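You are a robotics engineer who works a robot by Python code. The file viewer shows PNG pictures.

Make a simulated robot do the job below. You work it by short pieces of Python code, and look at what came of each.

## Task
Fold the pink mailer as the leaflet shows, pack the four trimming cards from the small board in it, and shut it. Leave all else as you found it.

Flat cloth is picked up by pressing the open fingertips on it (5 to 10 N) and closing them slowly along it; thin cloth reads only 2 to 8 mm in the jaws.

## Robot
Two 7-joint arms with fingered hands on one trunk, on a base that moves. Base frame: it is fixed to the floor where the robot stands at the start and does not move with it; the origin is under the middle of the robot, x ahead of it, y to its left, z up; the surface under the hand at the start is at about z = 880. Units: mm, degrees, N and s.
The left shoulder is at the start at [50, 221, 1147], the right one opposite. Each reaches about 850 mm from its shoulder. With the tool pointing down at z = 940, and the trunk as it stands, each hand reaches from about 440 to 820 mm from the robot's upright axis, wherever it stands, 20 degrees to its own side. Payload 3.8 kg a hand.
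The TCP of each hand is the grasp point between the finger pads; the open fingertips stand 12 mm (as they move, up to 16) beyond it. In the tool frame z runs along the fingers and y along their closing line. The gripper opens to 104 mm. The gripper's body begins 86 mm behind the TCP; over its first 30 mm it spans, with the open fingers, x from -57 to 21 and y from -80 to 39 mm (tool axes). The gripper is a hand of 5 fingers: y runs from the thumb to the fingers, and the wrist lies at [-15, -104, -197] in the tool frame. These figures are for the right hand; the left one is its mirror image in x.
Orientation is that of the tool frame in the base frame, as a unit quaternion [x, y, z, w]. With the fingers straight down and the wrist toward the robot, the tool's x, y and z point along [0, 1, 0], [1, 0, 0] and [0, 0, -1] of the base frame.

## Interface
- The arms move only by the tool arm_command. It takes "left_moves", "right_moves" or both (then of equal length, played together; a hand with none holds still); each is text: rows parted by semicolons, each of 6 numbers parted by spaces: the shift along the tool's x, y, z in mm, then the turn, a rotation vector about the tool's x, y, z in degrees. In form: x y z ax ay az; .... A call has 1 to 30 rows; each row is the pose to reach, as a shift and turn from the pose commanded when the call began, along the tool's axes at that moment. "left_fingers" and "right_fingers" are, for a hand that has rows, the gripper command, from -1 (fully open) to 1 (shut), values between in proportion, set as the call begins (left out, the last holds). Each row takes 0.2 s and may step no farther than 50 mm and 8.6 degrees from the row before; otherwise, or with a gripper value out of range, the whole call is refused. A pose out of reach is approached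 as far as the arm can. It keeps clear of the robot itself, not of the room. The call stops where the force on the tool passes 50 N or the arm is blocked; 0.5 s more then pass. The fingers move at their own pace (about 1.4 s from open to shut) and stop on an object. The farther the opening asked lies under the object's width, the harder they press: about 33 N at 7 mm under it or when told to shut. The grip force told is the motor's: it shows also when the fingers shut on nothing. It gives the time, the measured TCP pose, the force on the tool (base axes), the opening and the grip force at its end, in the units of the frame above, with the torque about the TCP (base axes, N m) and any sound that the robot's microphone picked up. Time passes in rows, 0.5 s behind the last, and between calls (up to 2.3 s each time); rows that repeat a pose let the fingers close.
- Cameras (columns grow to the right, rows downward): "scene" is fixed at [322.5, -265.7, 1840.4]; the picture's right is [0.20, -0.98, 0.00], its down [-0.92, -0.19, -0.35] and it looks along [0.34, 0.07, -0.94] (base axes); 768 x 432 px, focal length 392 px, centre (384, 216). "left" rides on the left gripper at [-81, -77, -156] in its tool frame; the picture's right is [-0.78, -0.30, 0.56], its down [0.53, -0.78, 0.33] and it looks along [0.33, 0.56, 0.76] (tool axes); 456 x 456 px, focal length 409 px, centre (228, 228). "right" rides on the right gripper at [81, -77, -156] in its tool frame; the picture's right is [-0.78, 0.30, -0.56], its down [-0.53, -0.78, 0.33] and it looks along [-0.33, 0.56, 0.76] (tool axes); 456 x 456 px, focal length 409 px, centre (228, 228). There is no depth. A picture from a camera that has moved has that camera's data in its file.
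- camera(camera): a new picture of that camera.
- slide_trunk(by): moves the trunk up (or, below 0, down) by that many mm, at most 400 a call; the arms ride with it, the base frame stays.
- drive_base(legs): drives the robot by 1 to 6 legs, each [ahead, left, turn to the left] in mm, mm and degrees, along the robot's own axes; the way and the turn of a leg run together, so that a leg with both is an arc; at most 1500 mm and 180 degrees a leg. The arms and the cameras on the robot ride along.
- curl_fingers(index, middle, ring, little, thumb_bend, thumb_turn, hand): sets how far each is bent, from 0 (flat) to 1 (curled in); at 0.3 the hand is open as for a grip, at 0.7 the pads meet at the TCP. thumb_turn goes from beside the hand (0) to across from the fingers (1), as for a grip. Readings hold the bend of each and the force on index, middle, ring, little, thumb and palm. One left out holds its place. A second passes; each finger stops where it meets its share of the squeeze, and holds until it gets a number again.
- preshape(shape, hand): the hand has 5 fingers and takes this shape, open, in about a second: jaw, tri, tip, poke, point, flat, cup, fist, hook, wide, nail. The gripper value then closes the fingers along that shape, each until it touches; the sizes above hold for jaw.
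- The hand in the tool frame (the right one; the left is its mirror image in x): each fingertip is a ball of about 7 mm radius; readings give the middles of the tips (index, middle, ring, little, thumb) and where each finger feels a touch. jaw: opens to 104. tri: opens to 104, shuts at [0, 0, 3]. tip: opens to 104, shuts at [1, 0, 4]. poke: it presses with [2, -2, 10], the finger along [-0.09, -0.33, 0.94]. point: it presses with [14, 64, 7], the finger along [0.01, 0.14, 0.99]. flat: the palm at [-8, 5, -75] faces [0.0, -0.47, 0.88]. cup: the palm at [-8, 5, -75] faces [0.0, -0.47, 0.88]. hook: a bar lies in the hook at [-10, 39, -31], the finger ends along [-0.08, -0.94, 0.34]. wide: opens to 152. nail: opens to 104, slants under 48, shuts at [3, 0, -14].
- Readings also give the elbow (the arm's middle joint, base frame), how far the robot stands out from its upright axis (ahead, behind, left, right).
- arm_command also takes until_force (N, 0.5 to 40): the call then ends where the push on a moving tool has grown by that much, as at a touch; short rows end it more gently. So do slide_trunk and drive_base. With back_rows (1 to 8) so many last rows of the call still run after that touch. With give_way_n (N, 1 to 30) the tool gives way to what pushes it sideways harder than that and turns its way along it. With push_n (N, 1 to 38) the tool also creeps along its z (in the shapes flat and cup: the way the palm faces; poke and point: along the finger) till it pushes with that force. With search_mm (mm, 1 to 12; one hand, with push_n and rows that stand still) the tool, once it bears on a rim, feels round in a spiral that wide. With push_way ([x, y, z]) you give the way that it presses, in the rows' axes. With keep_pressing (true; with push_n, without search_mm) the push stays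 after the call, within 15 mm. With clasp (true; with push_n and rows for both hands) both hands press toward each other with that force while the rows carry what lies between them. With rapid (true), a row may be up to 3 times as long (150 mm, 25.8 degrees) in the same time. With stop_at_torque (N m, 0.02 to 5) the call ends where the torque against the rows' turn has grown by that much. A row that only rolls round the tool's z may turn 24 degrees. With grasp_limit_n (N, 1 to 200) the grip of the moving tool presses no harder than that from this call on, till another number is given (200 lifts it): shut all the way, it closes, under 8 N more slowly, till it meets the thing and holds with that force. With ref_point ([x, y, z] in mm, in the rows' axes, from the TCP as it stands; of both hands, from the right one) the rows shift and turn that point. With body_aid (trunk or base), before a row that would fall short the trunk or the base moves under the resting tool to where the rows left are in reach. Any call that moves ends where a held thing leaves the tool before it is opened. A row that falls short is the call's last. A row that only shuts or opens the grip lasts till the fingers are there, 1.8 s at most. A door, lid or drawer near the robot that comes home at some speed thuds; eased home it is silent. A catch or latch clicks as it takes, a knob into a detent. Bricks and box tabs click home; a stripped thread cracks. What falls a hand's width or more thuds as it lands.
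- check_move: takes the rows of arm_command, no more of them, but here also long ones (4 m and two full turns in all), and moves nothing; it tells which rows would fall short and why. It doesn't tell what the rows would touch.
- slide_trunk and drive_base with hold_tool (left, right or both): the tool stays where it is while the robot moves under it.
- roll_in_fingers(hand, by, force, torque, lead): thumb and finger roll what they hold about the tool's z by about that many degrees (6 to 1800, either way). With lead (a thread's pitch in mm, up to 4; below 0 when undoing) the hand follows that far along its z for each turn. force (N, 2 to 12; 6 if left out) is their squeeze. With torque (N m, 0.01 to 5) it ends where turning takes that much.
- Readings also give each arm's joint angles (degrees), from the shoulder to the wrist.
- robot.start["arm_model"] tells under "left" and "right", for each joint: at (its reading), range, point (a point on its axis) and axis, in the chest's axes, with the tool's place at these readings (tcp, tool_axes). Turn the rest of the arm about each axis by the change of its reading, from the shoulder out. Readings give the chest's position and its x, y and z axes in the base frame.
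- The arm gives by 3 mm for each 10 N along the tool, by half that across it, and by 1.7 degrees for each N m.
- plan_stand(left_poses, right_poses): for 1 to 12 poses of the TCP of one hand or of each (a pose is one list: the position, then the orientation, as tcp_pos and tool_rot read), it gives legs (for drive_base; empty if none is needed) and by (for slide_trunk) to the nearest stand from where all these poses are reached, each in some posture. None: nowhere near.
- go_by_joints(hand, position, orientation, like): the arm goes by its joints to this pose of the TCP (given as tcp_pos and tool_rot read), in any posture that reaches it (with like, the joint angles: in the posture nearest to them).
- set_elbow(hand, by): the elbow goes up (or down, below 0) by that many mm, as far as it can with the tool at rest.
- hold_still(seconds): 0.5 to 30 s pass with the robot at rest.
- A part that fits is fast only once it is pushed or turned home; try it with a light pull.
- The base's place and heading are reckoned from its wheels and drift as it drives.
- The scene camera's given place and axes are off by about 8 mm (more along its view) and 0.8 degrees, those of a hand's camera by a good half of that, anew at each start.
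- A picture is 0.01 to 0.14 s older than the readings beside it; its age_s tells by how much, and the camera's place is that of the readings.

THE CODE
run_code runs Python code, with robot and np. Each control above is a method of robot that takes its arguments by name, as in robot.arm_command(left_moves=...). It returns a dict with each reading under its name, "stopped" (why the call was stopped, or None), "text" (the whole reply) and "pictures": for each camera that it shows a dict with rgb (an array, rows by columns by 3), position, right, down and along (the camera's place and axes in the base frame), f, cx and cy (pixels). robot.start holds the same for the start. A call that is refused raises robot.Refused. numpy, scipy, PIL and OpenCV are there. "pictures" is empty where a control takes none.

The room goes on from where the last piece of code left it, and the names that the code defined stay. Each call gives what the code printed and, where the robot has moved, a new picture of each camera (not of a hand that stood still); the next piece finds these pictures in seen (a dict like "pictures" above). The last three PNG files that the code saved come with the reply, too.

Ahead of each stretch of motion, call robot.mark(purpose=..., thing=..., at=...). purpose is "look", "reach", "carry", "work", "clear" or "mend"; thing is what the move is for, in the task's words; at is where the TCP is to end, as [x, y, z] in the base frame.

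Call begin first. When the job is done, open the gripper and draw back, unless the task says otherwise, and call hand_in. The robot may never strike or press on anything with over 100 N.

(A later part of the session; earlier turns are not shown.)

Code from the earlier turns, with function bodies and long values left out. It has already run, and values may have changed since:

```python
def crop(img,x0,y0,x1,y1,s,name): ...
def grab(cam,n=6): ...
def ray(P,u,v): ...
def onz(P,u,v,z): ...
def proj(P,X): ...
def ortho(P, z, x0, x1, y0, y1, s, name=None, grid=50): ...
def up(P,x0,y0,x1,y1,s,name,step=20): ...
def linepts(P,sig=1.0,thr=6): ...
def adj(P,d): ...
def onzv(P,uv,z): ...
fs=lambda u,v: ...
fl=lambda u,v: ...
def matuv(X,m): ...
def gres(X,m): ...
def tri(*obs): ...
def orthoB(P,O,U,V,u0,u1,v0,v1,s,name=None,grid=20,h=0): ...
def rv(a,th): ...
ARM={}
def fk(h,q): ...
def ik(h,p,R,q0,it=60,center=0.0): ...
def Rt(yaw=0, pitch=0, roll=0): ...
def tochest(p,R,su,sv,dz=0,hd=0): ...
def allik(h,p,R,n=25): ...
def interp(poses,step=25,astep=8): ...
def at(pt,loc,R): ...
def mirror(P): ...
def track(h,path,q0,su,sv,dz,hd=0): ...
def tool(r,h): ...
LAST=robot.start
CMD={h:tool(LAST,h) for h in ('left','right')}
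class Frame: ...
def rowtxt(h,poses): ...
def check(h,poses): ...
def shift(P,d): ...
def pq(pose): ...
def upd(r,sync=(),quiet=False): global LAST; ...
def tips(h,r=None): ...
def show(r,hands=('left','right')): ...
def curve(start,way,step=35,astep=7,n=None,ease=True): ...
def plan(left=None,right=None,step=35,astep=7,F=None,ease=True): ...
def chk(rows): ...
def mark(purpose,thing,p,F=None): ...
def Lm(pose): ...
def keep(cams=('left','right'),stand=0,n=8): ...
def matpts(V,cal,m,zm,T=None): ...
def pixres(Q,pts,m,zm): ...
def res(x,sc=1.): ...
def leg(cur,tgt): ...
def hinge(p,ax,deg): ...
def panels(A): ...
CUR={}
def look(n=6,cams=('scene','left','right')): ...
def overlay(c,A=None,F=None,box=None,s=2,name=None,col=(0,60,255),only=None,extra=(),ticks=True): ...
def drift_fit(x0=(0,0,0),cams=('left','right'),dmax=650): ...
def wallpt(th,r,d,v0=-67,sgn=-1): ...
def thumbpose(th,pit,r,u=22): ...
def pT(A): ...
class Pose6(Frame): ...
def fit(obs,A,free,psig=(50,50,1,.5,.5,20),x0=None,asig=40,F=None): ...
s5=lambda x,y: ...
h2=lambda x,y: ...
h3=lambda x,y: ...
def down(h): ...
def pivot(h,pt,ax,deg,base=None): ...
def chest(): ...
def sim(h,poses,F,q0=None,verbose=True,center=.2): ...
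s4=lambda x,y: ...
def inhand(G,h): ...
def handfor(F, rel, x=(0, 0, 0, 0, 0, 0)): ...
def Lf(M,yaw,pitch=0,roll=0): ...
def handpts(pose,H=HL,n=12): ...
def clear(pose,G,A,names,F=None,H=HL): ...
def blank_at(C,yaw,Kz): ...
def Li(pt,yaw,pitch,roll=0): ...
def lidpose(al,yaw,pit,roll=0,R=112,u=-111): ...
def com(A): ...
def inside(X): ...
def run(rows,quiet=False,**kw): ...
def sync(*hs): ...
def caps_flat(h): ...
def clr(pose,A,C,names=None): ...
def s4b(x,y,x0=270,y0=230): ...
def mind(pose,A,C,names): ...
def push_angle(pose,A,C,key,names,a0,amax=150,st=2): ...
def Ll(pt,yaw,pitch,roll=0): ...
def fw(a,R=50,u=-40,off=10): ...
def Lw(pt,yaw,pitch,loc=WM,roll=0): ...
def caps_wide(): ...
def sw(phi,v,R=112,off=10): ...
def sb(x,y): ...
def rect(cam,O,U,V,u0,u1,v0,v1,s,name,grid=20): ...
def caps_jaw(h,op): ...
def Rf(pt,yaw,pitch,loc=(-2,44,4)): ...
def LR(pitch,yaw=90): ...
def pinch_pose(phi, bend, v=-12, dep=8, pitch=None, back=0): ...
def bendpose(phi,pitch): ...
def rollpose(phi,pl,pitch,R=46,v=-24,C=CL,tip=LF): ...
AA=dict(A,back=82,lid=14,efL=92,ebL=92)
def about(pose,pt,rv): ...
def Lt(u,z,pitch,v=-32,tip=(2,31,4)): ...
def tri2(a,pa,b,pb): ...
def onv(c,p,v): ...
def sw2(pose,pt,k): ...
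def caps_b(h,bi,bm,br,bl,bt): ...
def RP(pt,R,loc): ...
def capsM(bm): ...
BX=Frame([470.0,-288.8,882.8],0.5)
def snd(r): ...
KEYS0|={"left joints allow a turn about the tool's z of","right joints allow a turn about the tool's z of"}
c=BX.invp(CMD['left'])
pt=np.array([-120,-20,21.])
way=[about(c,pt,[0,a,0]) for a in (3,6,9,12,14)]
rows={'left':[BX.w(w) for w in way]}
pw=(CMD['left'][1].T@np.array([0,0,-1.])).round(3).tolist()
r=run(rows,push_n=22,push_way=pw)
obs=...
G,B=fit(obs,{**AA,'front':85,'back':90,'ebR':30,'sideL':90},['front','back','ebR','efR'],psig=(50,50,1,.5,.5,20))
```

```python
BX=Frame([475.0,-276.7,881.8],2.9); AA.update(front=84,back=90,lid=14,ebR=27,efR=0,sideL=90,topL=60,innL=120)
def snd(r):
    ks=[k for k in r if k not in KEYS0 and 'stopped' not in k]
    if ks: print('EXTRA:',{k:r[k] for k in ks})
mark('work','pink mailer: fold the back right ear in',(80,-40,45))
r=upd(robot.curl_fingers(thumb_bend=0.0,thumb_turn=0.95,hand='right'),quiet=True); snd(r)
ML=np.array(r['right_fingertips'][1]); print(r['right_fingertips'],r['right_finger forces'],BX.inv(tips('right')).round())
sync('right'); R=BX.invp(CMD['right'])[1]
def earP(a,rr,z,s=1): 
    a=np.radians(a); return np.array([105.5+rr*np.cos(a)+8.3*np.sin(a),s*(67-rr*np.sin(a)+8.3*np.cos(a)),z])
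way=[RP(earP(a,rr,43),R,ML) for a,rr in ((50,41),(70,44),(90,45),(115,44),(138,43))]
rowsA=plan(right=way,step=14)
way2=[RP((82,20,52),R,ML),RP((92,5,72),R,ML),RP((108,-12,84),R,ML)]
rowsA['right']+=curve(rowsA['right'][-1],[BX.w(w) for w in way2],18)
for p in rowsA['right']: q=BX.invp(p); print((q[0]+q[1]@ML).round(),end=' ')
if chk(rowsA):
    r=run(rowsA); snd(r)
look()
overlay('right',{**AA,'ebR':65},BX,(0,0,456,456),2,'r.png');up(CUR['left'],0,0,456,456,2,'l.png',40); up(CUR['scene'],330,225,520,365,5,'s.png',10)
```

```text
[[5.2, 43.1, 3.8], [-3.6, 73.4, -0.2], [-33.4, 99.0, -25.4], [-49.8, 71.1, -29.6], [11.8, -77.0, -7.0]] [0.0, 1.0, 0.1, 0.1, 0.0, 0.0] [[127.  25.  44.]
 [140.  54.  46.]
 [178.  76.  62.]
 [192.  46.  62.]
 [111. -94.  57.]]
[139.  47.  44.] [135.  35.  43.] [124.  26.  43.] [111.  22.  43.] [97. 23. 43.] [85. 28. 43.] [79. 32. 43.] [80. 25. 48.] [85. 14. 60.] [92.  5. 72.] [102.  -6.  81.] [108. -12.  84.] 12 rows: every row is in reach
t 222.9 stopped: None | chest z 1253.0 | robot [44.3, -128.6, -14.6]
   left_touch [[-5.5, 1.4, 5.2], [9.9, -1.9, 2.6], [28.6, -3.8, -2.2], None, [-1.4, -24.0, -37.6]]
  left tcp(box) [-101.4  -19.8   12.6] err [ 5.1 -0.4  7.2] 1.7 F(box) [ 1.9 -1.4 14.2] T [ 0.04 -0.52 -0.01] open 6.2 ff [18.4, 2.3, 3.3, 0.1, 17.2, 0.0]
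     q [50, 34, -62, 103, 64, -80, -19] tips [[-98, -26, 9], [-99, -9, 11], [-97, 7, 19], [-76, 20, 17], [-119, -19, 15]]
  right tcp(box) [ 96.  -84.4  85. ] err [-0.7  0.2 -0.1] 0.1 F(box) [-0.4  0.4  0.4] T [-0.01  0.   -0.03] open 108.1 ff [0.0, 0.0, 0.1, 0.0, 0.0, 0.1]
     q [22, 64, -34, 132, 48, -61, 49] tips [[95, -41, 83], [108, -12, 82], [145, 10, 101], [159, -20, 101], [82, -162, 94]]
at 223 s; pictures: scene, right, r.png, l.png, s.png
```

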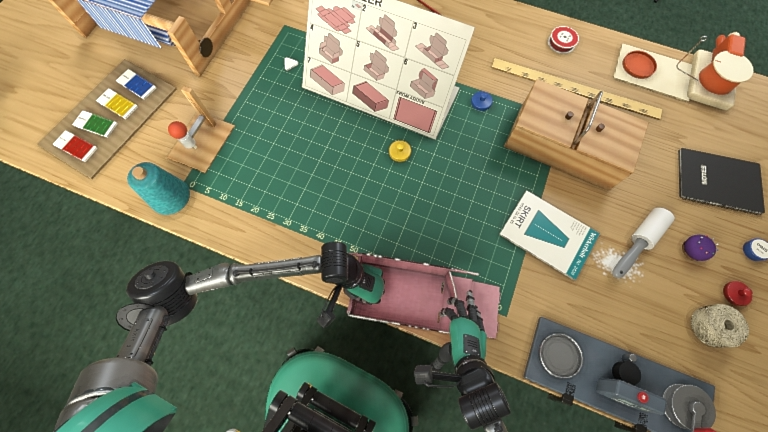

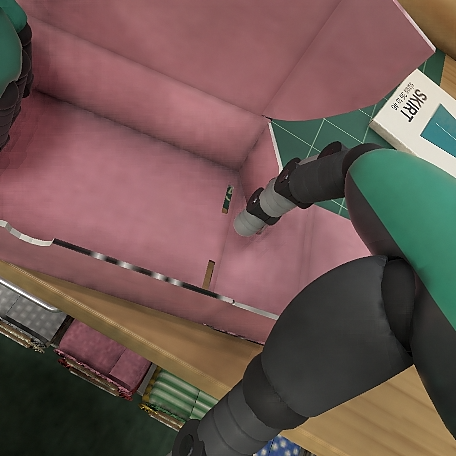

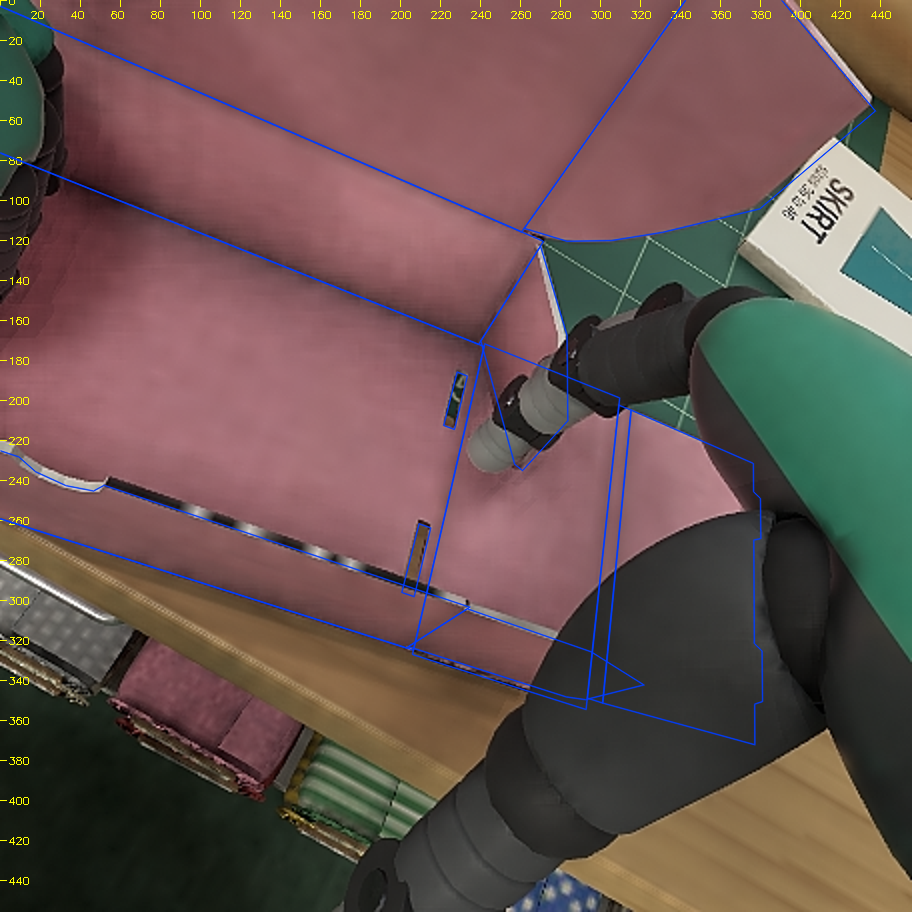

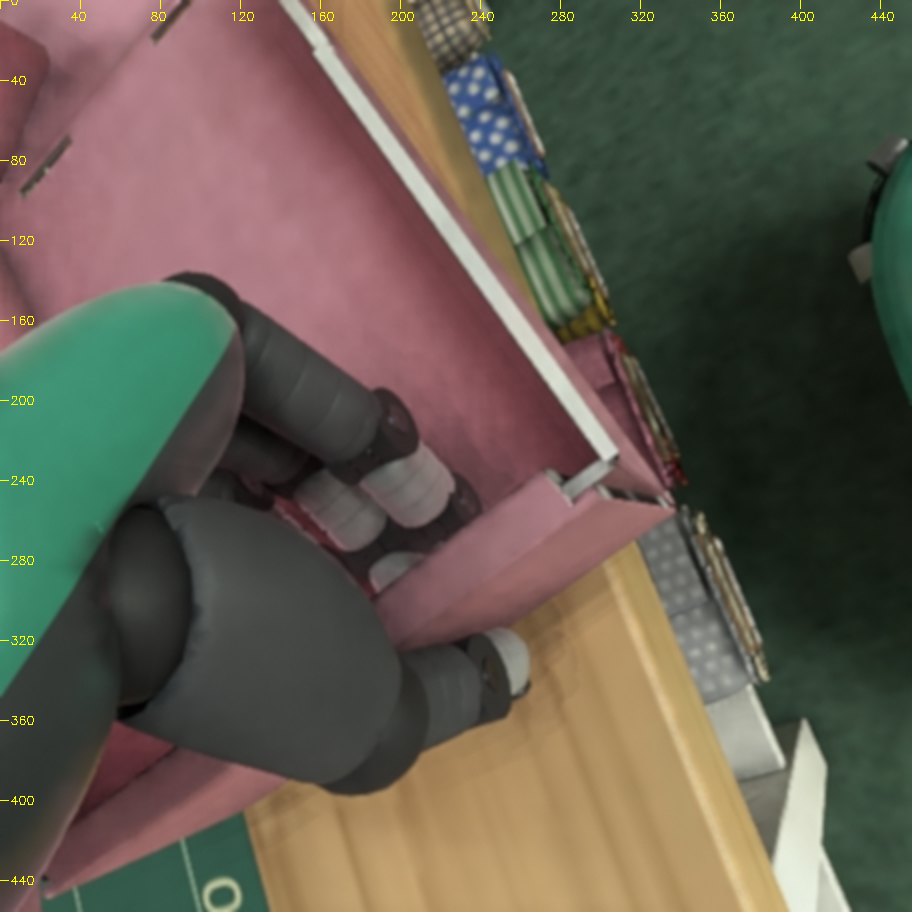

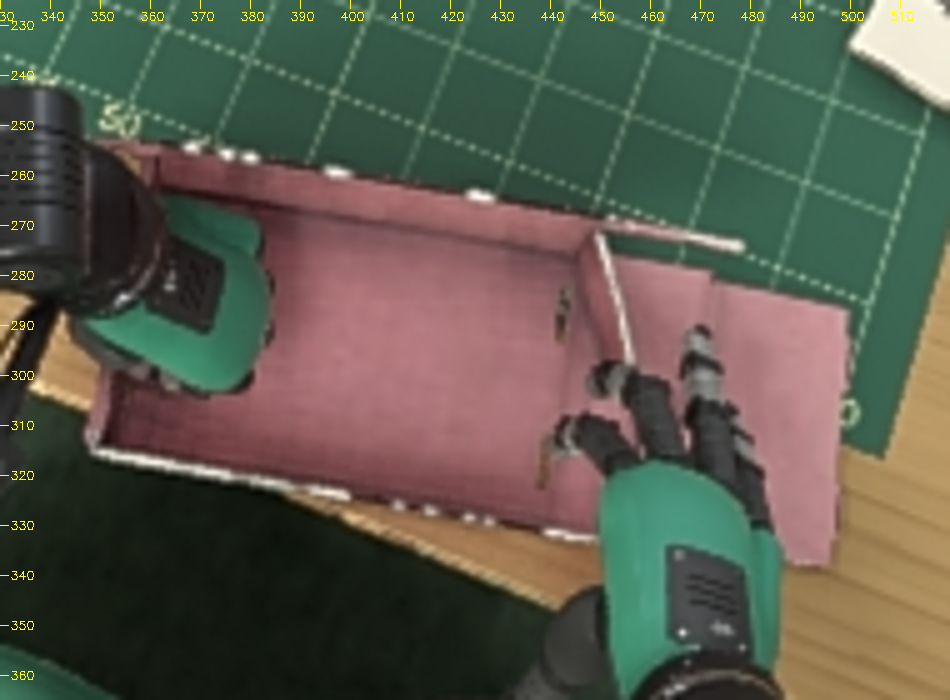

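```python
AA.update(ebR=66)
op=56; CJ=caps_jaw('right',op); TT=np.array([0,-7-op/2,3.])
def efP(a,rr,z):
    a=np.radians(a); return np.array([105.5+rr*np.cos(a)+8.3*np.sin(a),-71.3+rr*np.sin(a)-8.3*np.cos(a),z])
sweep=[(0,46,12,28),(30,46,25,26),(60,46,38,24),(90,45,50,22),(115,44,60,20),(136,43,66,20)]
wayS=[RP(efP(a,rr,40),Rt(y,p),TT) for a,rr,y,p in sweep]
for (a,*_),q in zip(sweep,wayS):
    print(a,q[0].round(),clr(q,{**AA,'efR':a},CJ,['efR']),mind(q,{**AA,'efR':a},CJ,['front','back','lid','wingR','ebR','tuck'])[0])
appr=[RP((120,-150,80),Rt(3,10,8),TT),RP((148,-112,48),Rt(10,25),TT)]
ret=[RP((88,-26,52),Rt(64,22),TT),RP((96,-32,76),Rt(58,26),TT)]
rowsB=plan(right=appr+wayS[:1],step=28,astep=7.5)
rowsB['right']+=curve(rowsB['right'][-1],[BX.w(w) for w in wayS[1:]],14,7.5)
rowsB['right']+=curve(rowsB['right'][-1],[BX.w(w) for w in ret],20,7.5)
for p in rowsB['right']:
    q=BX.invp(p); print((q[0]+q[1]@TT).round(),mind(q,AA,CJ,['front','back','lid','wingR','ebR','tuck'])[0],mind(q,AA,CJ,['efR'])[0],end=' | ')
chk(rowsB); sim('right',wayS,BX)
```

```text
0 [145. -51.  59.] {'i': '48 efR@0.0', 'm': '52 efR@0.0', 'r': '57 efR@0.0', 'l': '65 efR@0.0', 't': '-2 efR@0.0', 'e': '41 efR@0.0', 'p': '69 efR@0.0'} 33.0
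30 [137. -28.  58.] {'i': '51 efR@0.0', 'm': '51 efR@0.0', 'r': '54 efR@0.0', 'l': '61 efR@0.0', 't': '-2 efR@0.0', 'e': '37 efR@0.0', 'p': '67 efR@0.0'} 16.0
60 [117. -11.  57.] {'i': '50 efR@0.0', 'm': '47 efR@0.0', 'r': '50 efR@0.0', 'l': '58 efR@0.0', 't': '-2 efR@0.0', 'e': '34 efR@0.0', 'p': '65 efR@0.0'} 1.0
90 [90. -6. 56.] {'i': '45 efR@0.0', 'm': '43 efR@0.0', 'r': '48 efR@0.0', 'l': '57 efR@0.0', 't': '-2 efR@0.0', 'e': '32 efR@0.0', 'p': '64 efR@0.0'} -5.0
115 [ 67. -12.  55.] {'i': '42 efR@0.0', 'm': '42 efR@0.0', 'r': '48 efR@0.0', 'l': '58 efR@0.0', 't': '-2 efR@0.0', 'e': '30 efR@0.0', 'p': '65 efR@0.0'} 1.0
136 [ 51. -22.  55.] {'i': '40 efR@0.0', 'm': '42 efR@0.0', 'r': '49 efR@0.0', 'l': '60 efR@0.0', 't': '-2 efR@0.0', 'e': '29 efR@0.0', 'p': '65 efR@0.0'} 12.0
[  98. -131.   83.] 17.0 17.0 | [ 111. -147.   82.] 20.0 20.0 | [ 124. -149.   78.] 24.0 24.0 | [ 136. -138.   67.] 23.0 20.0 | [ 146. -119.   51.] 27.0 19.0 | [150. -93.  42.] 41.0 11.0 | [152. -80.  40.] 33.0 -2.0 | [152. -73.  40.] 29.0 -7.0 | [150. -60.  40.] 19.0 -8.0 | [146. -48.  40.] 12.0 4.0 | [139. -38.  40.] 3.0 13.0 | [129. -32.  40.] -2.0 19.0 | [118. -27.  40.] -5.0 25.0 | [106. -26.  40.] -4.0 29.0 | [ 96. -28.  40.] 0.0 29.0 | [ 85. -32.  40.] 7.0 26.0 | [ 80. -35.  40.] 12.0 24.0 | [ 83. -30.  44.] 6.0 29.0 | [ 90. -26.  56.] -2.0 34.0 | [ 94. -29.  69.] -3.0 34.0 | [ 96. -32.  76.] -3.0 35.0 | 21 rows: every row is in reach
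  e0 m18 [3, 71, -29, 126, 16, -19, 46] reach 338 elbow [ 316. -526.  262.]
  e0 m28 [48, 75, -73, 116, 65, -9, 3] reach 380 elbow [ 335. -475.  302.]
  e0 m37 [51, 68, -71, 107, 112, -21, -48] reach 416 elbow [ 329. -443.  285.]
  e0 m43 [44, 59, -58, 101, 111, -38, -56] reach 441 elbow [ 312. -419.  250.]
  e0 m46 [44, 53, -55, 98, 109, -49, -60] reach 453 elbow [ 300. -399.  233.]
  e0 m47 [42, 50, -51, 97, 108, -55, -63] reach 455 elbow [ 291. -395.  221.]
at 223 s; pictures: scene
```

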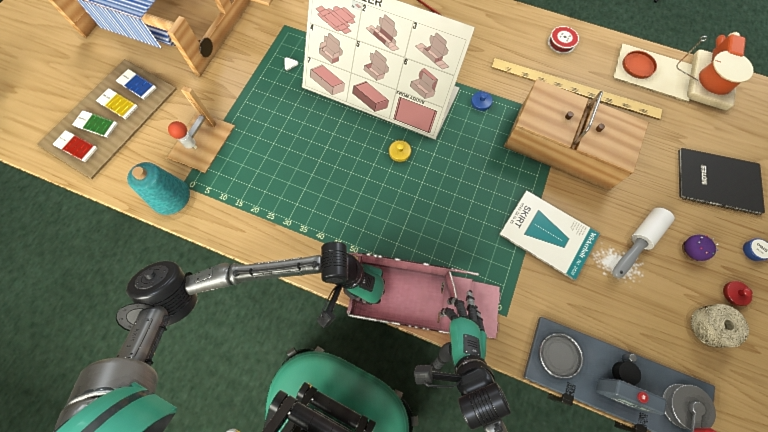

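```python
sweep=[(0,46,18,16),(30,46,32,23),(60,46,46,31),(90,45,58,32),(115,44,65,28),(136,43,68,24)]
wayS=[RP(efP(a,rr,41),Rt(y,p),TT) for a,rr,y,p in sweep]
appr=[RP((122,-146,78),Rt(5,6,8),TT),RP((148,-112,48),Rt(14,14),TT)]
ret=[RP((84,-34,56),Rt(66,24),TT),RP((86,-38,80),Rt(60,25),TT)]
rowsB=plan(right=appr+wayS[:1],step=26,astep=7.5)
rowsB['right']+=curve(rowsB['right'][-1],[BX.w(w) for w in wayS[1:]],14,7.5)
rowsB['right']+=curve(rowsB['right'][-1],[BX.w(w) for w in ret],20,7.5)
mm=[]
for p in rowsB['right']:
    q=BX.invp(p); d=mind(q,AA,CJ,['front','back','lid','wingR','ebR','tuck'])[0]; mm.append(d); print((q[0]+q[1]@TT).round(),d,end=' | ')
sim('right',wayS,BX)
if chk(rowsB) and min(mm)>=1:
    mark('work','pink mailer: fold the front right ear in',ret[-1][0])
    r=run(rowsB,right_fingers=1-2*op/104); snd(r)
    look()
    overlay('right',{**AA,'efR':65},BX,(0,0,456,456),2,'r.png');up(CUR['left'],0,0,456,456,2,'l.png',40); up(CUR['scene'],330,225,520,365,5,'s.png',10)
```

```text
[  98. -130.   82.] 15.0 | [ 112. -143.   80.] 15.0 | [ 126. -145.   76.] 16.0 | [ 139. -133.   63.] 14.0 | [ 148. -114.   49.] 25.0 | [151. -91.  42.] 30.0 | [152. -80.  41.] 21.0 | [152. -74.  41.] 18.0 | [151. -63.  41.] 15.0 | [149. -54.  41.] 15.0 | [144. -45.  41.] 12.0 | [137. -37.  41.] 8.0 | [128. -31.  41.] 5.0 | [117. -27.  41.] 3.0 | [106. -26.  41.] 4.0 | [ 95. -28.  41.] 6.0 | [ 85. -32.  41.] 11.0 | [ 80. -35.  41.] 14.0 | [ 82. -34.  47.] 11.0 | [ 85. -34.  60.] 7.0 | [ 86. -36.  74.] 4.0 | [ 86. -38.  80.] 3.0 |   e0 m22 [20, 70, -39, 122, 51, -32, 15] reach 353 elbow [ 321. -494.  263.]
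  e0 m31 [29, 69, -47, 113, 91, -23, -31] reach 394 elbow [ 323. -479.  265.]
  e0 m42 [20, 56, -32, 102, 114, -40, -66] reach 438 elbow [ 294. -464.  207.]
  e0 m50 [22, 43, -26, 94, 109, -59, -71] reach 467 elbow [ 261. -430.  170.]
  e0 m49 [27, 40, -28, 93, 104, -66, -69] reach 471 elbow [ 254. -409.  168.]
  e0 m48 [28, 40, -31, 95, 100, -67, -66] reach 462 elbow [ 253. -402.  170.]
22 rows: every row is in reach
t 227.8 stopped: None | chest z 1253.5 | robot [44.3, -128.6, -14.6]
   left_touch [[-4.9, 1.7, 6.2], [11.1, -1.8, 3.0], [27.8, -4.8, -2.4], None, [-0.9, -23.6, -38.0]]
  left tcp(box) [-101.8  -19.7   11.6] err [ 4.7 -0.3  6.2] 1.7 F(box) [ 2.7 -0.8 14.7] T [-0.1  -0.63  0.01] open 5.8 ff [24.4, 3.3, 2.4, 0.0, 18.6, 0.1]
     q [50, 34, -62, 103, 64, -80, -19] tips [[-100, -25, 9], [-98, -9, 10], [-97, 7, 18], [-76, 20, 16], [-119, -19, 14]]
  right tcp(box) [ 58.8 -23.3  97.2] err [-0.8 -0.5 -0.3] 0.2 F(box) [1.  0.  0.5] T [ 0.03 -0.   -0.02] open 56.3 ff [0.1, 0.0, 0.0, 0.0, 0.0, 0.0]
     q [37, 54, -44, 104, 110, -51, -59] tips [[27, -12, 108], [35, 3, 108], [45, 17, 112], [55, 28, 124], [86, -39, 80]]
at 228 s; pictures: scene, right, r.png, l.png, s.png
```

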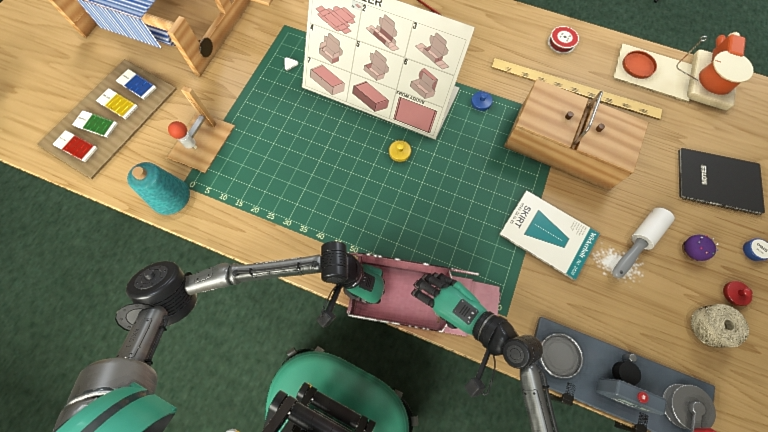

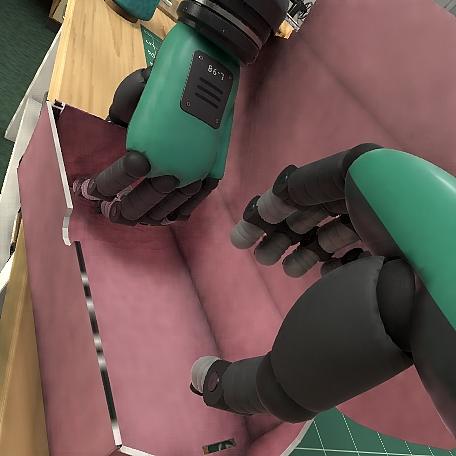

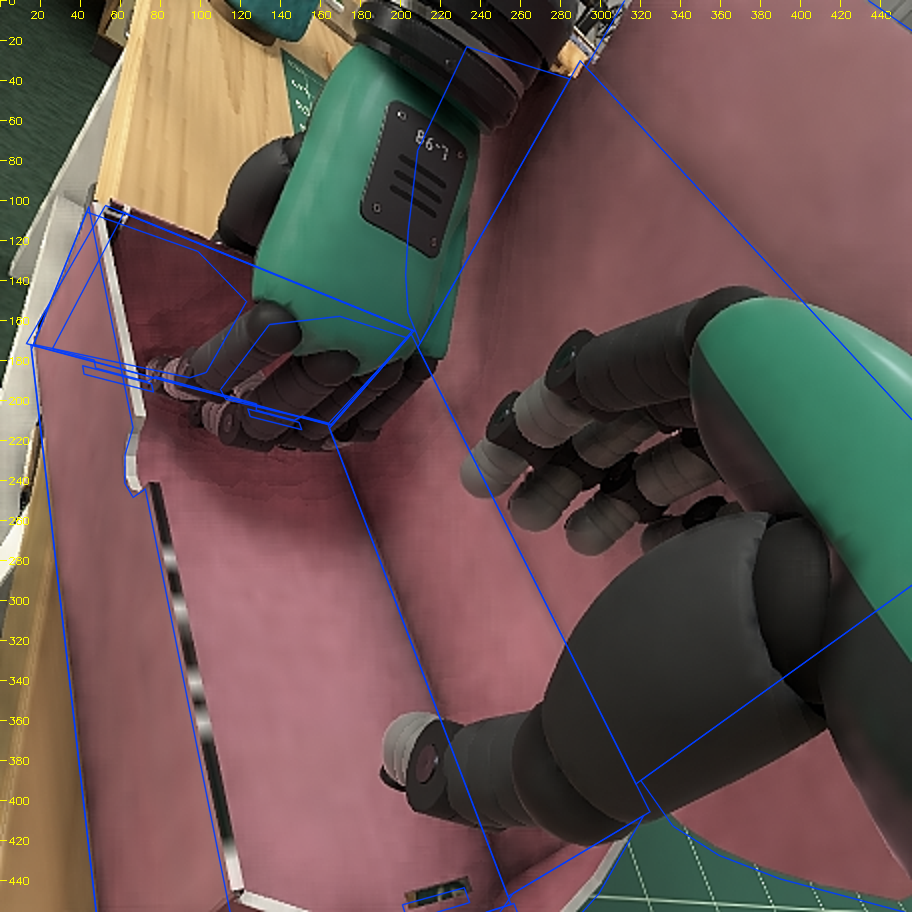

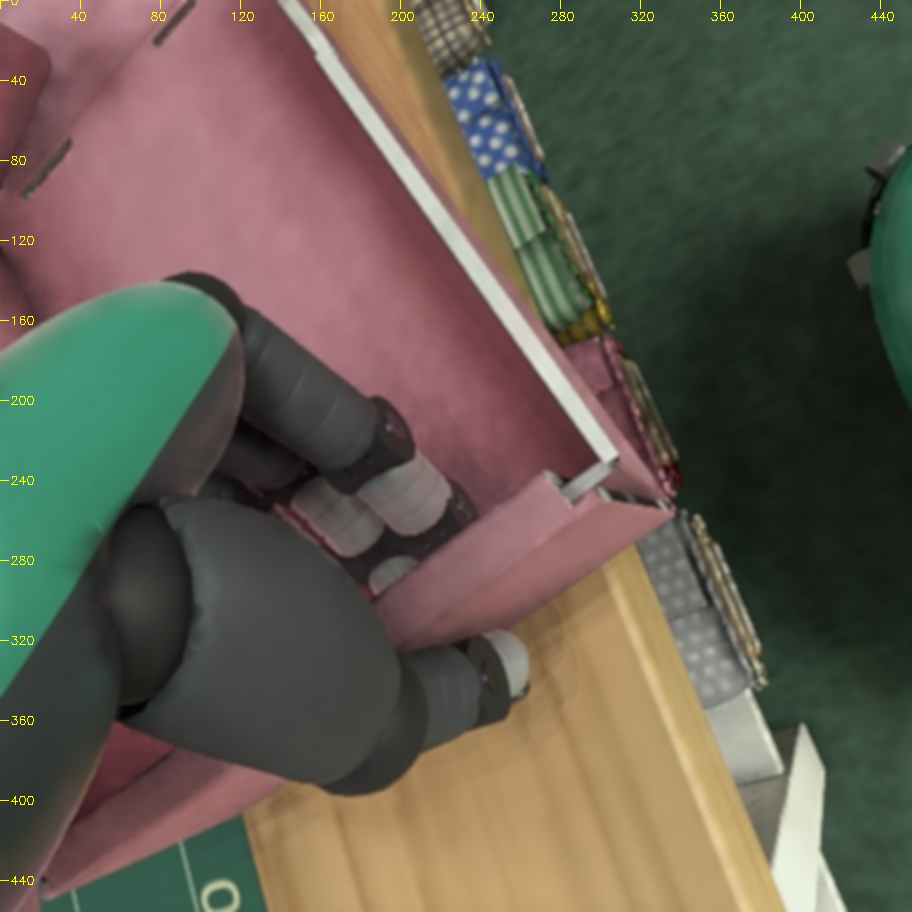

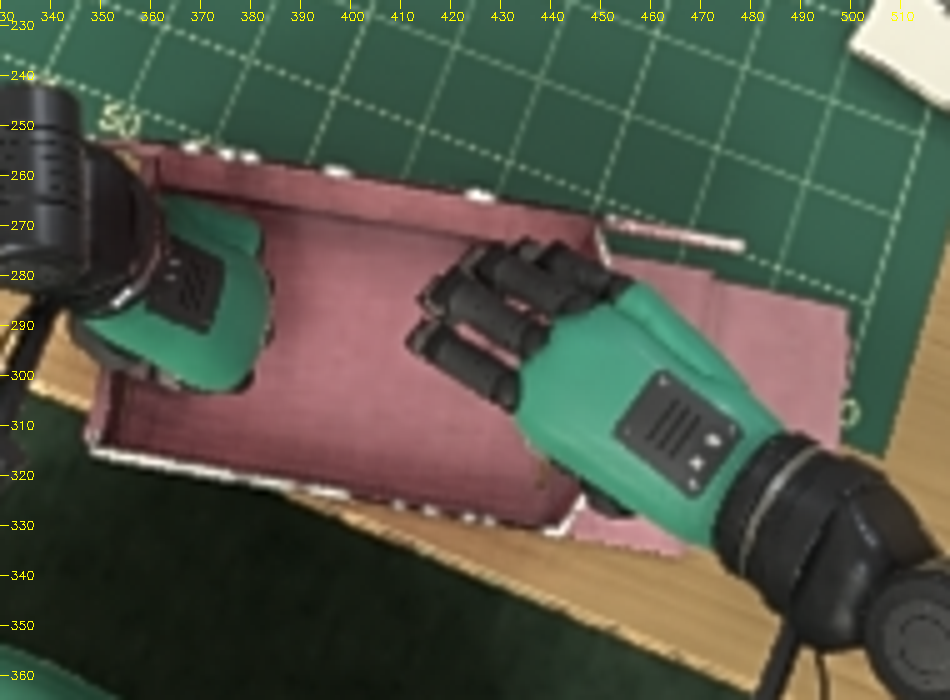

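```python
look(12)
def upb(P,x0,y0,x1,y1,s,name,g=1.0,step=10):
    Q=dict(P); Q['rgb']=np.clip(255*(P['rgb']/255.)**g,0,255).astype(np.uint8); return up(Q,x0,y0,x1,y1,s,name,step)
upb(CUR['right'],35,85,145,225,7,'r.png',.55); upb(CUR['right'],40,92,90,130,18,'r2.png',.6,5)
print(BX.inv(CUR['right']['position']))
```

```text
[ 138.68 -162.04  201.68]
at 228 s; pictures: r.png, r2.png
```

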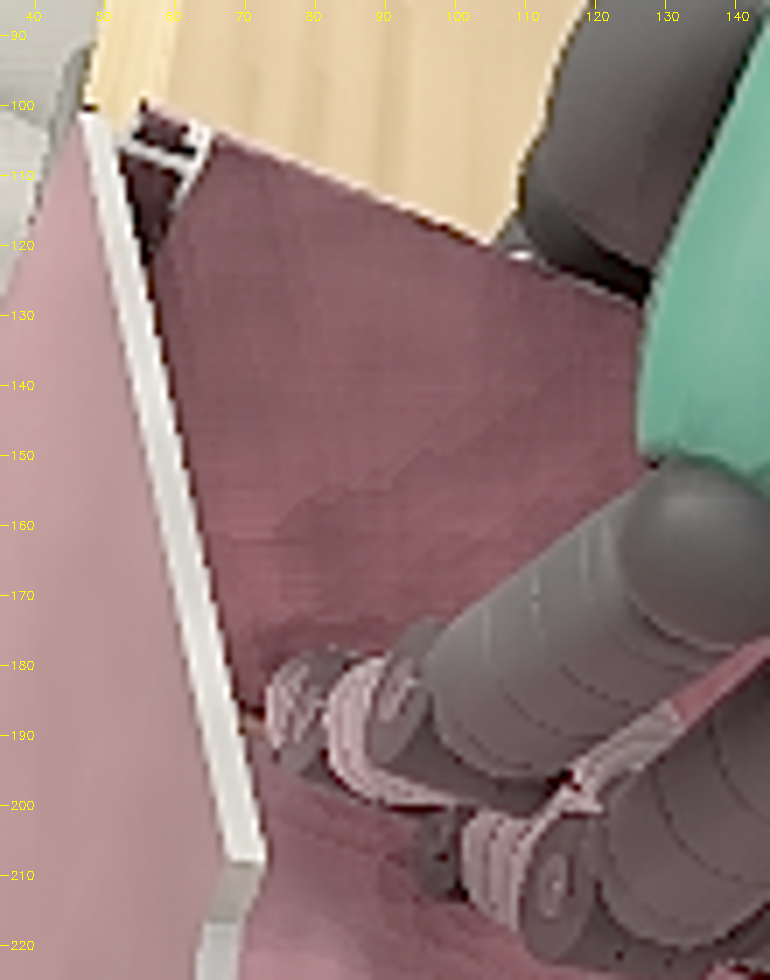

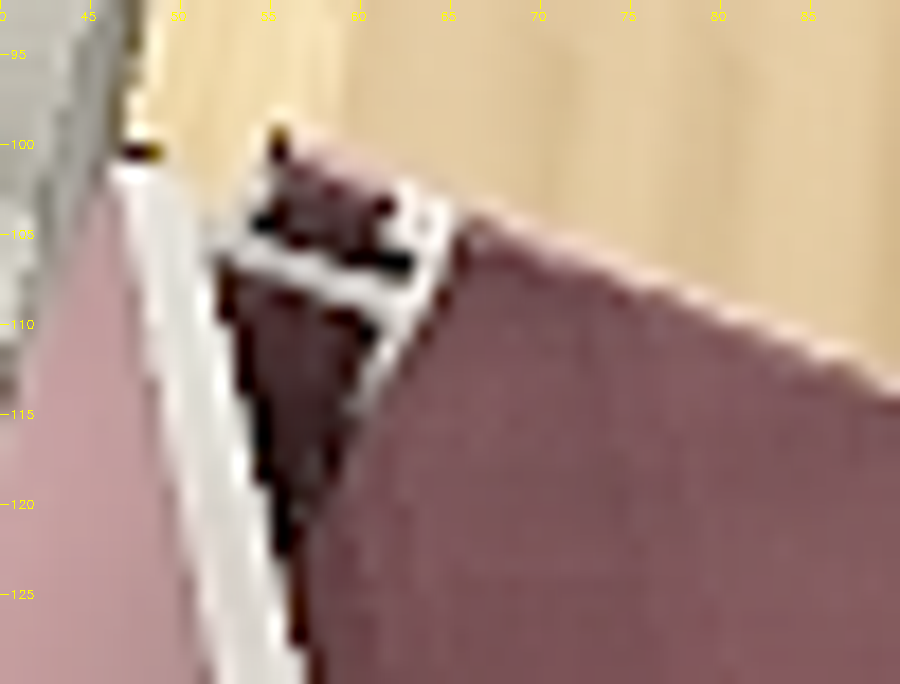

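```python
AA.update(efR=63,topL=66,innL=114)
cp,ch=chest()
for h in ('left','right'):
    q=np.array(LAST[h+'_joint angles']); _,_,P=ik(h,ch.T@(tool(LAST,h)[0]-cp),ch.T@tool(LAST,h)[1],q,1); print(h,'shoulder',BX.inv(ch@P[1]+cp).round(),'rng',ARM[h]['rg'].tolist())
def handcaps(h,op,extra=True):
    C=dict(caps_jaw(h,op)); s=-1 if h=='left' else 1
    E={'b1':([(8,24,-78),(5,12,-108),(-2,-25,-135)],[14,17,22]),'b2':([(-42,22,-78),(-38,10,-108),(-30,-25,-135)],[14,17,22]),'w':([(-15,-45,-150),(-15,-104,-197)],[36,42]),'cam':([(81,-77,-156),(20,-95,-185)],[24,10])}
    for k,(p,r) in E.items(): C[k]=(np.array(p,float)*[s,1,1],r)
    return C
def dense(pose,C):
    out=[]
    for k,(p,r) in C.items():
        t=np.linspace(0,len(p)-1,6*(len(p)-1)+1); pts=np.stack([np.interp(t,range(len(p)),p[:,j]) for j in range(3)],1); rr=np.interp(t,range(len(p)),r)
        out+=[(k,x,y) for x,y in zip(pose[0]+pts@pose[1].T,rr)]
    return out
def hh(pa,Ca,pb,Cb):
    A_=dense(pa,Ca);B_=dense(pb,Cb); X=np.array([a[1] for a in A_]);Y=np.array([b[1] for b in B_])
    D=np.linalg.norm(X[:,None]-Y[None],axis=2)-np.array([a[2] for a in A_])[:,None]-np.array([b[2] for b in B_])[None]
    i,j=np.unravel_index(D.argmin(),D.shape); return round(D[i,j]),A_[i][0],B_[j][0]
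mL=BX.invp(tool(LAST,'left')); CL=handcaps('left',0)
LP=about(mL,np.array([-109,-19,12.]),[0,-30,0]); print('left',LP[0],LP[1][:,2])
for opx in (56,24):
  CR=handcaps('right',opx); IT=CR['i'][0][0]
  for yaw,pitch,roll in ((20,25,0),(35,25,0),(45,25,0),(45,35,15),(30,30,25),(15,30,30),(0,35,35),(30,40,30),(60,35,-20)):
    q=RP((-103.5,-55,74),Rt(yaw,pitch,roll),IT)
    print(opx,yaw,pitch,roll,'hh',hh(q,CR,LP,CL),'box',{k:v for k,v in clr(q,AA,caps_jaw('right',opx),['front','topL','innL']).items() if float(v.split()[0])<5},end=''); sim('right',[q],BX)
```

```text
left shoulder [-371. -334.  370.] rng [[-66.0, 170.0], [-23.0, 147.0], [-147.0, 147.0], [2.0, 144.0], [-164.0, 164.0], [-115.0, 115.0], [-172.0, 172.0]]
right shoulder [  50. -467.  370.] rng [[-66.0, 170.0], [-23.0, 147.0], [-147.0, 147.0], [2.0, 144.0], [-164.0, 164.0], [-115.0, 115.0], [-172.0, 172.0]]
left [-102.59  -19.67   15.24] [ 0.2   0.   -0.98]
56 20 25 0 hh (-8, 'm', 'b1') box {'i': '-2 topL@0.0'}  e0 m8 [7, 37, -50, 136, -2, -52, 33] reach 287 elbow [ 212. -477.  126.]
56 35 25 0 hh (-12, 'm', 'b1') box {'i': '-2 topL@0.0'}  e0 m11 [17, 46, -51, 133, 25, -39, 18] reach 305 elbow [ 258. -456.  163.]
56 45 25 0 hh (-13, 'r', 'i') box {'i': '-2 topL@0.0', 'm': '4 innL@0.0'}  e0 m16 [25, 49, -53, 128, 48, -34, -1] reach 327 elbow [ 275. -440.  183.]
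56 45 35 15 hh (-14, 'm', 'b1') box {'i': '-2 topL@0.0', 'm': '0 innL@0.0'}  e0 m28 [15, 44, -42, 116, 95, -34, -45] reach 382 elbow [ 250. -457.  156.]
56 30 30 25 hh (-14, 'r', 'i') box {'i': '-2 topL@0.0', 'm': '1 innL@0.0'}  e0 m23 [18, 49, -49, 121, 79, -24, -15] reach 359 elbow [ 269. -458.  175.]
56 15 30 30 hh (-10, 'r', 'i') box {'i': '-2 topL@0.0', 'm': '2 innL@0.0'}  e0 m18 [5, 45, -42, 126, 44, -21, 16] reach 334 elbow [ 243. -496.  151.]
56 0 35 35 hh (-4, 'm', 'i') box {'i': '-2 topL@0.0', 'm': '3 innL@0.0'}  e0 m16 [-14, 30, -32, 128, 24, -17, 19] reach 328 elbow [ 162. -558.  114.]
56 30 40 30 hh (-14, 'r', 'i') box {'i': '-2 topL@0.0', 'm': '-1 innL@0.0'}  e0 m31 [3, 37, -33, 113, 103, -33, -52] reach 392 elbow [ 213. -490.  127.]
56 60 35 -20 hh (-11, 'r', 'i') box {'i': '-2 topL@0.0', 't': '-1 front@0.0'}  e0 m18 [12, 48, -47, 126, 52, -18, -31] reach 335 elbow [ 261. -478.  166.]
24 20 25 0 hh (-13, 'm', 'b1') box {'i': '-2 topL@0.0', 't': '2 front@0.0'}  e0 m9 [11, 35, -52, 135, -1, -54, 33] reach 295 elbow [ 209. -459.  124.]
24 35 25 0 hh (-16, 'm', 'b1') box {'i': '-2 topL@0.0', 't': '-3 front@0.0'}  e0 m13 [21, 44, -52, 131, 25, -41, 18] reach 312 elbow [ 252. -440.  159.]
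24 45 25 0 hh (-18, 'm', 'b1') box {'i': '-2 topL@0.0', 'm': '4 innL@0.0', 't': '-7 front@0.0'}  e0 m17 [27, 46, -54, 127, 46, -36, 0] reach 332 elbow [ 268. -425.  178.]
24 45 35 15 hh (-19, 'm', 'b1') box {'i': '-2 topL@0.0', 'm': '0 innL@0.0', 't': '-7 front@0.2'}  e0 m29 [19, 43, -44, 115, 92, -33, -41] reach 383 elbow [ 249. -443.  156.]
24 30 30 25 hh (-17, 'm', 'b1') box {'i': '-2 topL@0.0', 'm': '1 innL@0.0', 't': '-3 front@0.0'}  e0 m24 [21, 47, -50, 120, 76, -25, -11] reach 364 elbow [ 265. -445.  172.]
24 15 30 30 hh (-13, 'm', 'i') box {'i': '-2 topL@0.0', 'm': '2 innL@0.0', 't': '2 front@0.0'}  e0 m19 [8, 43, -43, 125, 43, -23, 18] reach 339 elbow [ 240. -482.  147.]
24 0 35 35 hh (-7, 'm', 'i') box {'i': '-2 topL@0.0', 'm': '3 innL@0.0', 't': '2 front@0.0'}  e0 m17 [-11, 30, -33, 127, 23, -19, 22] reach 330 elbow [ 164. -544.  110.]
24 30 40 30 hh (-14, 'm', 'b1') box {'i': '-2 topL@0.0', 'm': '-1 innL@0.0', 't': '-6 front@0.0'}  e0 m31 [7, 37, -35, 113, 101, -32, -48] reach 393 elbow [ 216. -476.  128.]
24 60 35 -20 hh (-12, 'r', 'b1') box {'i': '-2 topL@0.0', 't': '-8 front@0.6'}  e0 m18 [14, 46, -48, 126, 47, -21, -26] reach 334 elbow [ 255. -467.  160.]
at 228 s; pictures: none, as the robot has not moved
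```

```python
def caps_point(h='right'):
    C=handcaps(h,0); s=-1 if h=='left' else 1
    E={'i':([(14,63,0),(13,61,-18),(11,52,-38),(8,28,-68)],[7,8,9,10])}
    for k,x in (('m',-11),('r',-28),('l',-45)): E[k]=([(x,-5,-38),(x,6,-21),(x,31,-23),(x,29,-68)],[7,8,9.5,10])
    E['t']=([(0,-12,-20),(4,-30,-30),(3,-40,-55)],[8,9,11])
    for k,(p,r) in E.items(): C[k]=(np.array(p,float)*[s,1,1],r)
    return C
CP=caps_point(); IT=CP['i'][0][0]; res=[]
def ikq(h,pose,q0=None):
    cp,ch=chest(); p,R=BX.w(pose); q=np.array(LAST[h+'_joint angles'] if q0 is None else q0,float)
    for _ in range(3): q,e,P=ik(h,ch.T@(p-cp),ch.T@R,q,25,center=.2)
    return q,e,BX.inv(ch@P[3]+cp)
for dl in (0,14,28):
  LP=about(mL,np.array([-109,-19,12.]),[0,-dl,0])
  for yaw in (10,25,40,55):
    for pitch in (10,22,34):
      for roll in (-20,0,20):
        q=RP((-103.5,-56,74),Rt(yaw,pitch,roll),IT); d=hh(q,CP,LP,CL)
        if d[0]<2: continue
        b=min(float(v.split()[0]) for k,v in clr(q,AA,{k:CP[k] for k in 'mrlte'},['front','topL','floor']).items())
        j,e,el=ikq('right',q)
        res.append((dl,yaw,pitch,roll,d,b,j.round().astype(int).tolist(),round(e)))
for x in res:
    if x[5]>3: print(x)
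```

```text
(0, 10, 10, 0, (16, 'i', 'e'), 20.0, [23, 36, -61, 140, 3, -80, 47], 0)
(0, 10, 22, -20, (16, 'i', 'e'), 23.0, [-9, 17, -56, 135, -45, -70, 25], 0)
(0, 10, 22, 0, (16, 'i', 'e'), 13.0, [2, 35, -54, 139, -16, -61, 42], 0)
(0, 10, 34, -20, (16, 'i', 'e'), 18.0, [-21, 17, -51, 130, -63, -49, 39], 0)
(0, 10, 34, 0, (16, 'i', 'e'), 6.0, [-13, 33, -47, 135, -35, -40, 47], 0)
(0, 25, 10, -20, (10, 'b1', 'cam'), 27.0, [23, 33, -64, 139, -6, -83, 26], 0)
(0, 25, 10, 0, (16, 'l', 'b1'), 16.0, [30, 46, -61, 138, 22, -64, 36], 0)
(0, 25, 22, -20, (16, 'i', 'e'), 20.0, [-4, 30, -51, 139, -23, -60, 19], 0)
(0, 25, 22, 0, (16, 'i', 'e'), 5.0, [14, 49, -54, 138, 6, -47, 35], 0)
(0, 25, 34, -20, (16, 'i', 'e'), 13.0, [-20, 26, -42, 134, -37, -35, 24], 0)
(0, 40, 10, -20, (6, 'l', 'b1'), 25.0, [28, 44, -62, 139, 12, -66, 17], 0)
(0, 40, 10, 0, (2, 'l', 'b1'), 14.0, [38, 52, -62, 132, 44, -52, 16], 0)
(0, 40, 22, -20, (12, 'l', 'b1'), 15.0, [8, 45, -50, 138, 0, -47, 14], 0)
(0, 40, 34, -20, (16, 'i', 'e'), 4.0, [-7, 42, -42, 133, -10, -26, 17], 0)
(14, 10, 10, -20, (19, 'i', 'p'), 29.0, [10, 17, -62, 135, -27, -93, 25], 0)
(14, 10, 10, 0, (16, 'i', 'p'), 20.0, [23, 36, -61, 140, 3, -80, 47], 0)
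(14, 10, 22, -20, (21, 'i', 'e'), 23.0, [-9, 17, -56, 135, -45, -70, 25], 0)
(14, 10, 22, 0, (19, 'i', 'p'), 13.0, [2, 35, -54, 139, -16, -61, 42], 0)
(14, 10, 34, -20, (21, 'i', 'e'), 18.0, [-21, 17, -51, 130, -63, -49, 39], 0)
(14, 10, 34, 0, (21, 'i', 'e'), 6.0, [-13, 33, -47, 135, -35, -40, 47], 0)
(14, 25, 10, -20, (19, 'i', 'p'), 27.0, [23, 33, -64, 139, -6, -83, 26], 0)
(14, 25, 10, 0, (15, 'i', 'p'), 16.0, [30, 46, -61, 138, 22, -64, 36], 0)
(14, 25, 22, -20, (21, 'i', 'p'), 20.0, [-4, 30, -51, 139, -23, -60, 19], 0)
(14, 25, 22, 0, (18, 'i', 'p'), 5.0, [14, 49, -54, 138, 6, -47, 35], 0)
(14, 25, 34, -20, (21, 'i', 'e'), 13.0, [-20, 26, -42, 134, -37, -35, 24], 0)
(14, 40, 10, -20, (18, 'r', 'b1'), 25.0, [28, 44, -62, 139, 12, -66, 17], 0)
(14, 40, 10, 0, (13, 'r', 'b1'), 14.0, [38, 52, -62, 132, 44, -52, 16], 0)
(14, 40, 22, -20, (21, 'i', 'p'), 15.0, [8, 45, -50, 138, 0, -47, 14], 0)
(14, 40, 34, -20, (21, 'i', 'e'), 4.0, [-7, 42, -42, 133, -10, -26, 17], 0)
(14, 55, 10, -20, (8, 'r', 'b1'), 21.0, [35, 51, -61, 134, 33, -52, -1], 0)
(14, 55, 10, 0, (2, 'r', 'b1'), 14.0, [43, 51, -61, 123, 68, -49, -12], 0)
(14, 55, 22, -20, (11, 'r', 'b1'), 9.0, [22, 54, -55, 133, 29, -32, -2], 0)
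(28, 10, 10, -20, (13, 'i', 'b1'), 29.0, [10, 17, -62, 135, -27, -93, 25], 0)
(28, 10, 10, 0, (11, 'i', 'b1'), 20.0, [23, 36, -61, 140, 3, -80, 47], 0)
(28, 10, 22, -20, (15, 'i', 'b1'), 23.0, [-9, 17, -56, 135, -45, -70, 25], 0)
(28, 10, 22, 0, (13, 'i', 'b1'), 13.0, [2, 35, -54, 139, -16, -61, 42], 0)
(28, 10, 34, -20, (15, 'i', 'b1'), 18.0, [-21, 17, -51, 130, -63, -49, 39], 0)
(28, 10, 34, 0, (15, 'i', 'b1'), 6.0, [-13, 33, -47, 135, -35, -40, 47], 0)
(28, 25, 10, -20, (13, 'i', 'b1'), 27.0, [23, 33, -64, 139, -6, -83, 26], 0)
(28, 25, 10, 0, (10, 'i', 'b1'), 16.0, [30, 46, -61, 138, 22, -64, 36], 0)
(28, 25, 22, -20, (15, 'i', 'b1'), 20.0, [-4, 30, -51, 139, -23, -60, 19], 0)
(28, 25, 22, 0, (13, 'i', 'b1'), 5.0, [14, 49, -54, 138, 6, -47, 35], 0)
(28, 25, 34, -20, (15, 'i', 'b1'), 13.0, [-20, 26, -42, 134, -37, -35, 24], 0)
(28, 40, 10, -20, (13, 'i', 'b1'), 25.0, [28, 44, -62, 139, 12, -66, 17], 0)
(28, 40, 10, 0, (9, 'i', 'b1'), 14.0, [38, 52, -62, 132, 44, -52, 16], 0)
(28, 40, 22, -20, (14, 'i', 'b1'), 15.0, [8, 45, -50, 138, 0, -47, 14], 0)
(28, 40, 34, -20, (15, 'i', 'b1'), 4.0, [-7, 42, -42, 133, -10, -26, 17], 0)
(28, 55, 10, -20, (13, 'i', 'b1'), 21.0, [35, 51, -61, 134, 33, -52, -1], 0)
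(28, 55, 10, 0, (8, 'i', 'b1'), 14.0, [43, 51, -61, 123, 68, -49, -12], 0)
(28, 55, 22, -20, (14, 'i', 'b1'), 9.0, [22, 54, -55, 133, 29, -32, -2], 0)
at 228 s; pictures: none, as the robot has not moved
```

```python
Rp=Rt(32,12,-12)
way=[RP((-35,-55,100),Rt(48,18,-4),IT),RP((-72,-100,76),Rt(38,13,-10),IT),RP((-88,-96,54),Rp,IT)]
LP=about(mL,np.array([-109,-19,12.]),[0,-16,0]); LP=(LP[0]+[0,0,-3.5],LP[1])
mark('reach','pink mailer: front wall by the left corner',way[-1][0])
r=upd(robot.preshape(shape='point',hand='right'),quiet=True); snd(r); print(r['right_fingertips'],r['right_bend'])
rows=plan(left=[LP],right=way,step=28)
for p,pl in zip(rows['right'],rows['left']):
    q=BX.invp(p); d,o=mind(q,AA,{k:CP[k] for k in 'imrlte'},['front','back','lid','wingR','ebR','efR','topL']); print((q[0]+q[1]@IT).round(),d,hh(q,CP,BX.invp(pl),CL),end=' | ')
q=RP((-88,-75,54),Rp,IT); print(clr(q,{**AA,'front':90},CP,['front']))
if chk(rows):
    r=run(rows); snd(r); print(r['right_fingertips'])
    look()
    overlay('right',AA,BX,(0,0,456,456),2,'r.png');up(CUR['left'],0,0,456,456,2,'l.png',40); up(CUR['scene'],330,225,520,365,5,'s.png',10)
```

```text
[[13.9, 66.3, -2.3], [-9.0, -7.4, -56.0], [-24.5, -10.2, -56.6], [-37.9, -9.8, -60.8], [16.2, 38.1, -25.0]] [0.25, 0.99, 0.96, 0.96, 0.91, 0.52]
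[ -3. -15. 120.] 26.0 (37, 'i', 'b1') | [-16. -31. 112.] 34.0 (25, 'i', 'b1') | [-29. -47. 104.] 30.0 (20, 'i', 'b1') | [-41. -64.  96.] 28.0 (23, 'i', 'b1') | [-53. -83.  89.] 21.0 (35, 'i', 'b1') | [-66. -99.  81.] 22.0 (48, 'i', 'b1') | [-81. -98.  64.] 15.0 (51, 'i', 'b1') | [-88. -96.  54.] 13.0 (53, 'i', 'b1') | {'i': '-2 front@0.0', 'm': '19 front@2.0', 'r': '14 front@2.0', 'l': '11 front@2.0', 't': '58 front@0.0', 'e': '81 front@0.0', 'p': '78 front@1.0', 'b1': '68 front@0.0', 'b2': '63 front@0.0', 'w': '134 front@0.0', 'cam': '196 front@0.0'}
8 rows: right hand would fall short: row 6, 7 (row 6: joint 4 at its end (1 is at the shoulder); short by 3.0 mm and 1.0 degrees; another posture of the arm reaches the last pose; with body_aid the robot looks for a place from which the rows are in reach)
at 229 s; pictures: scene, right
```

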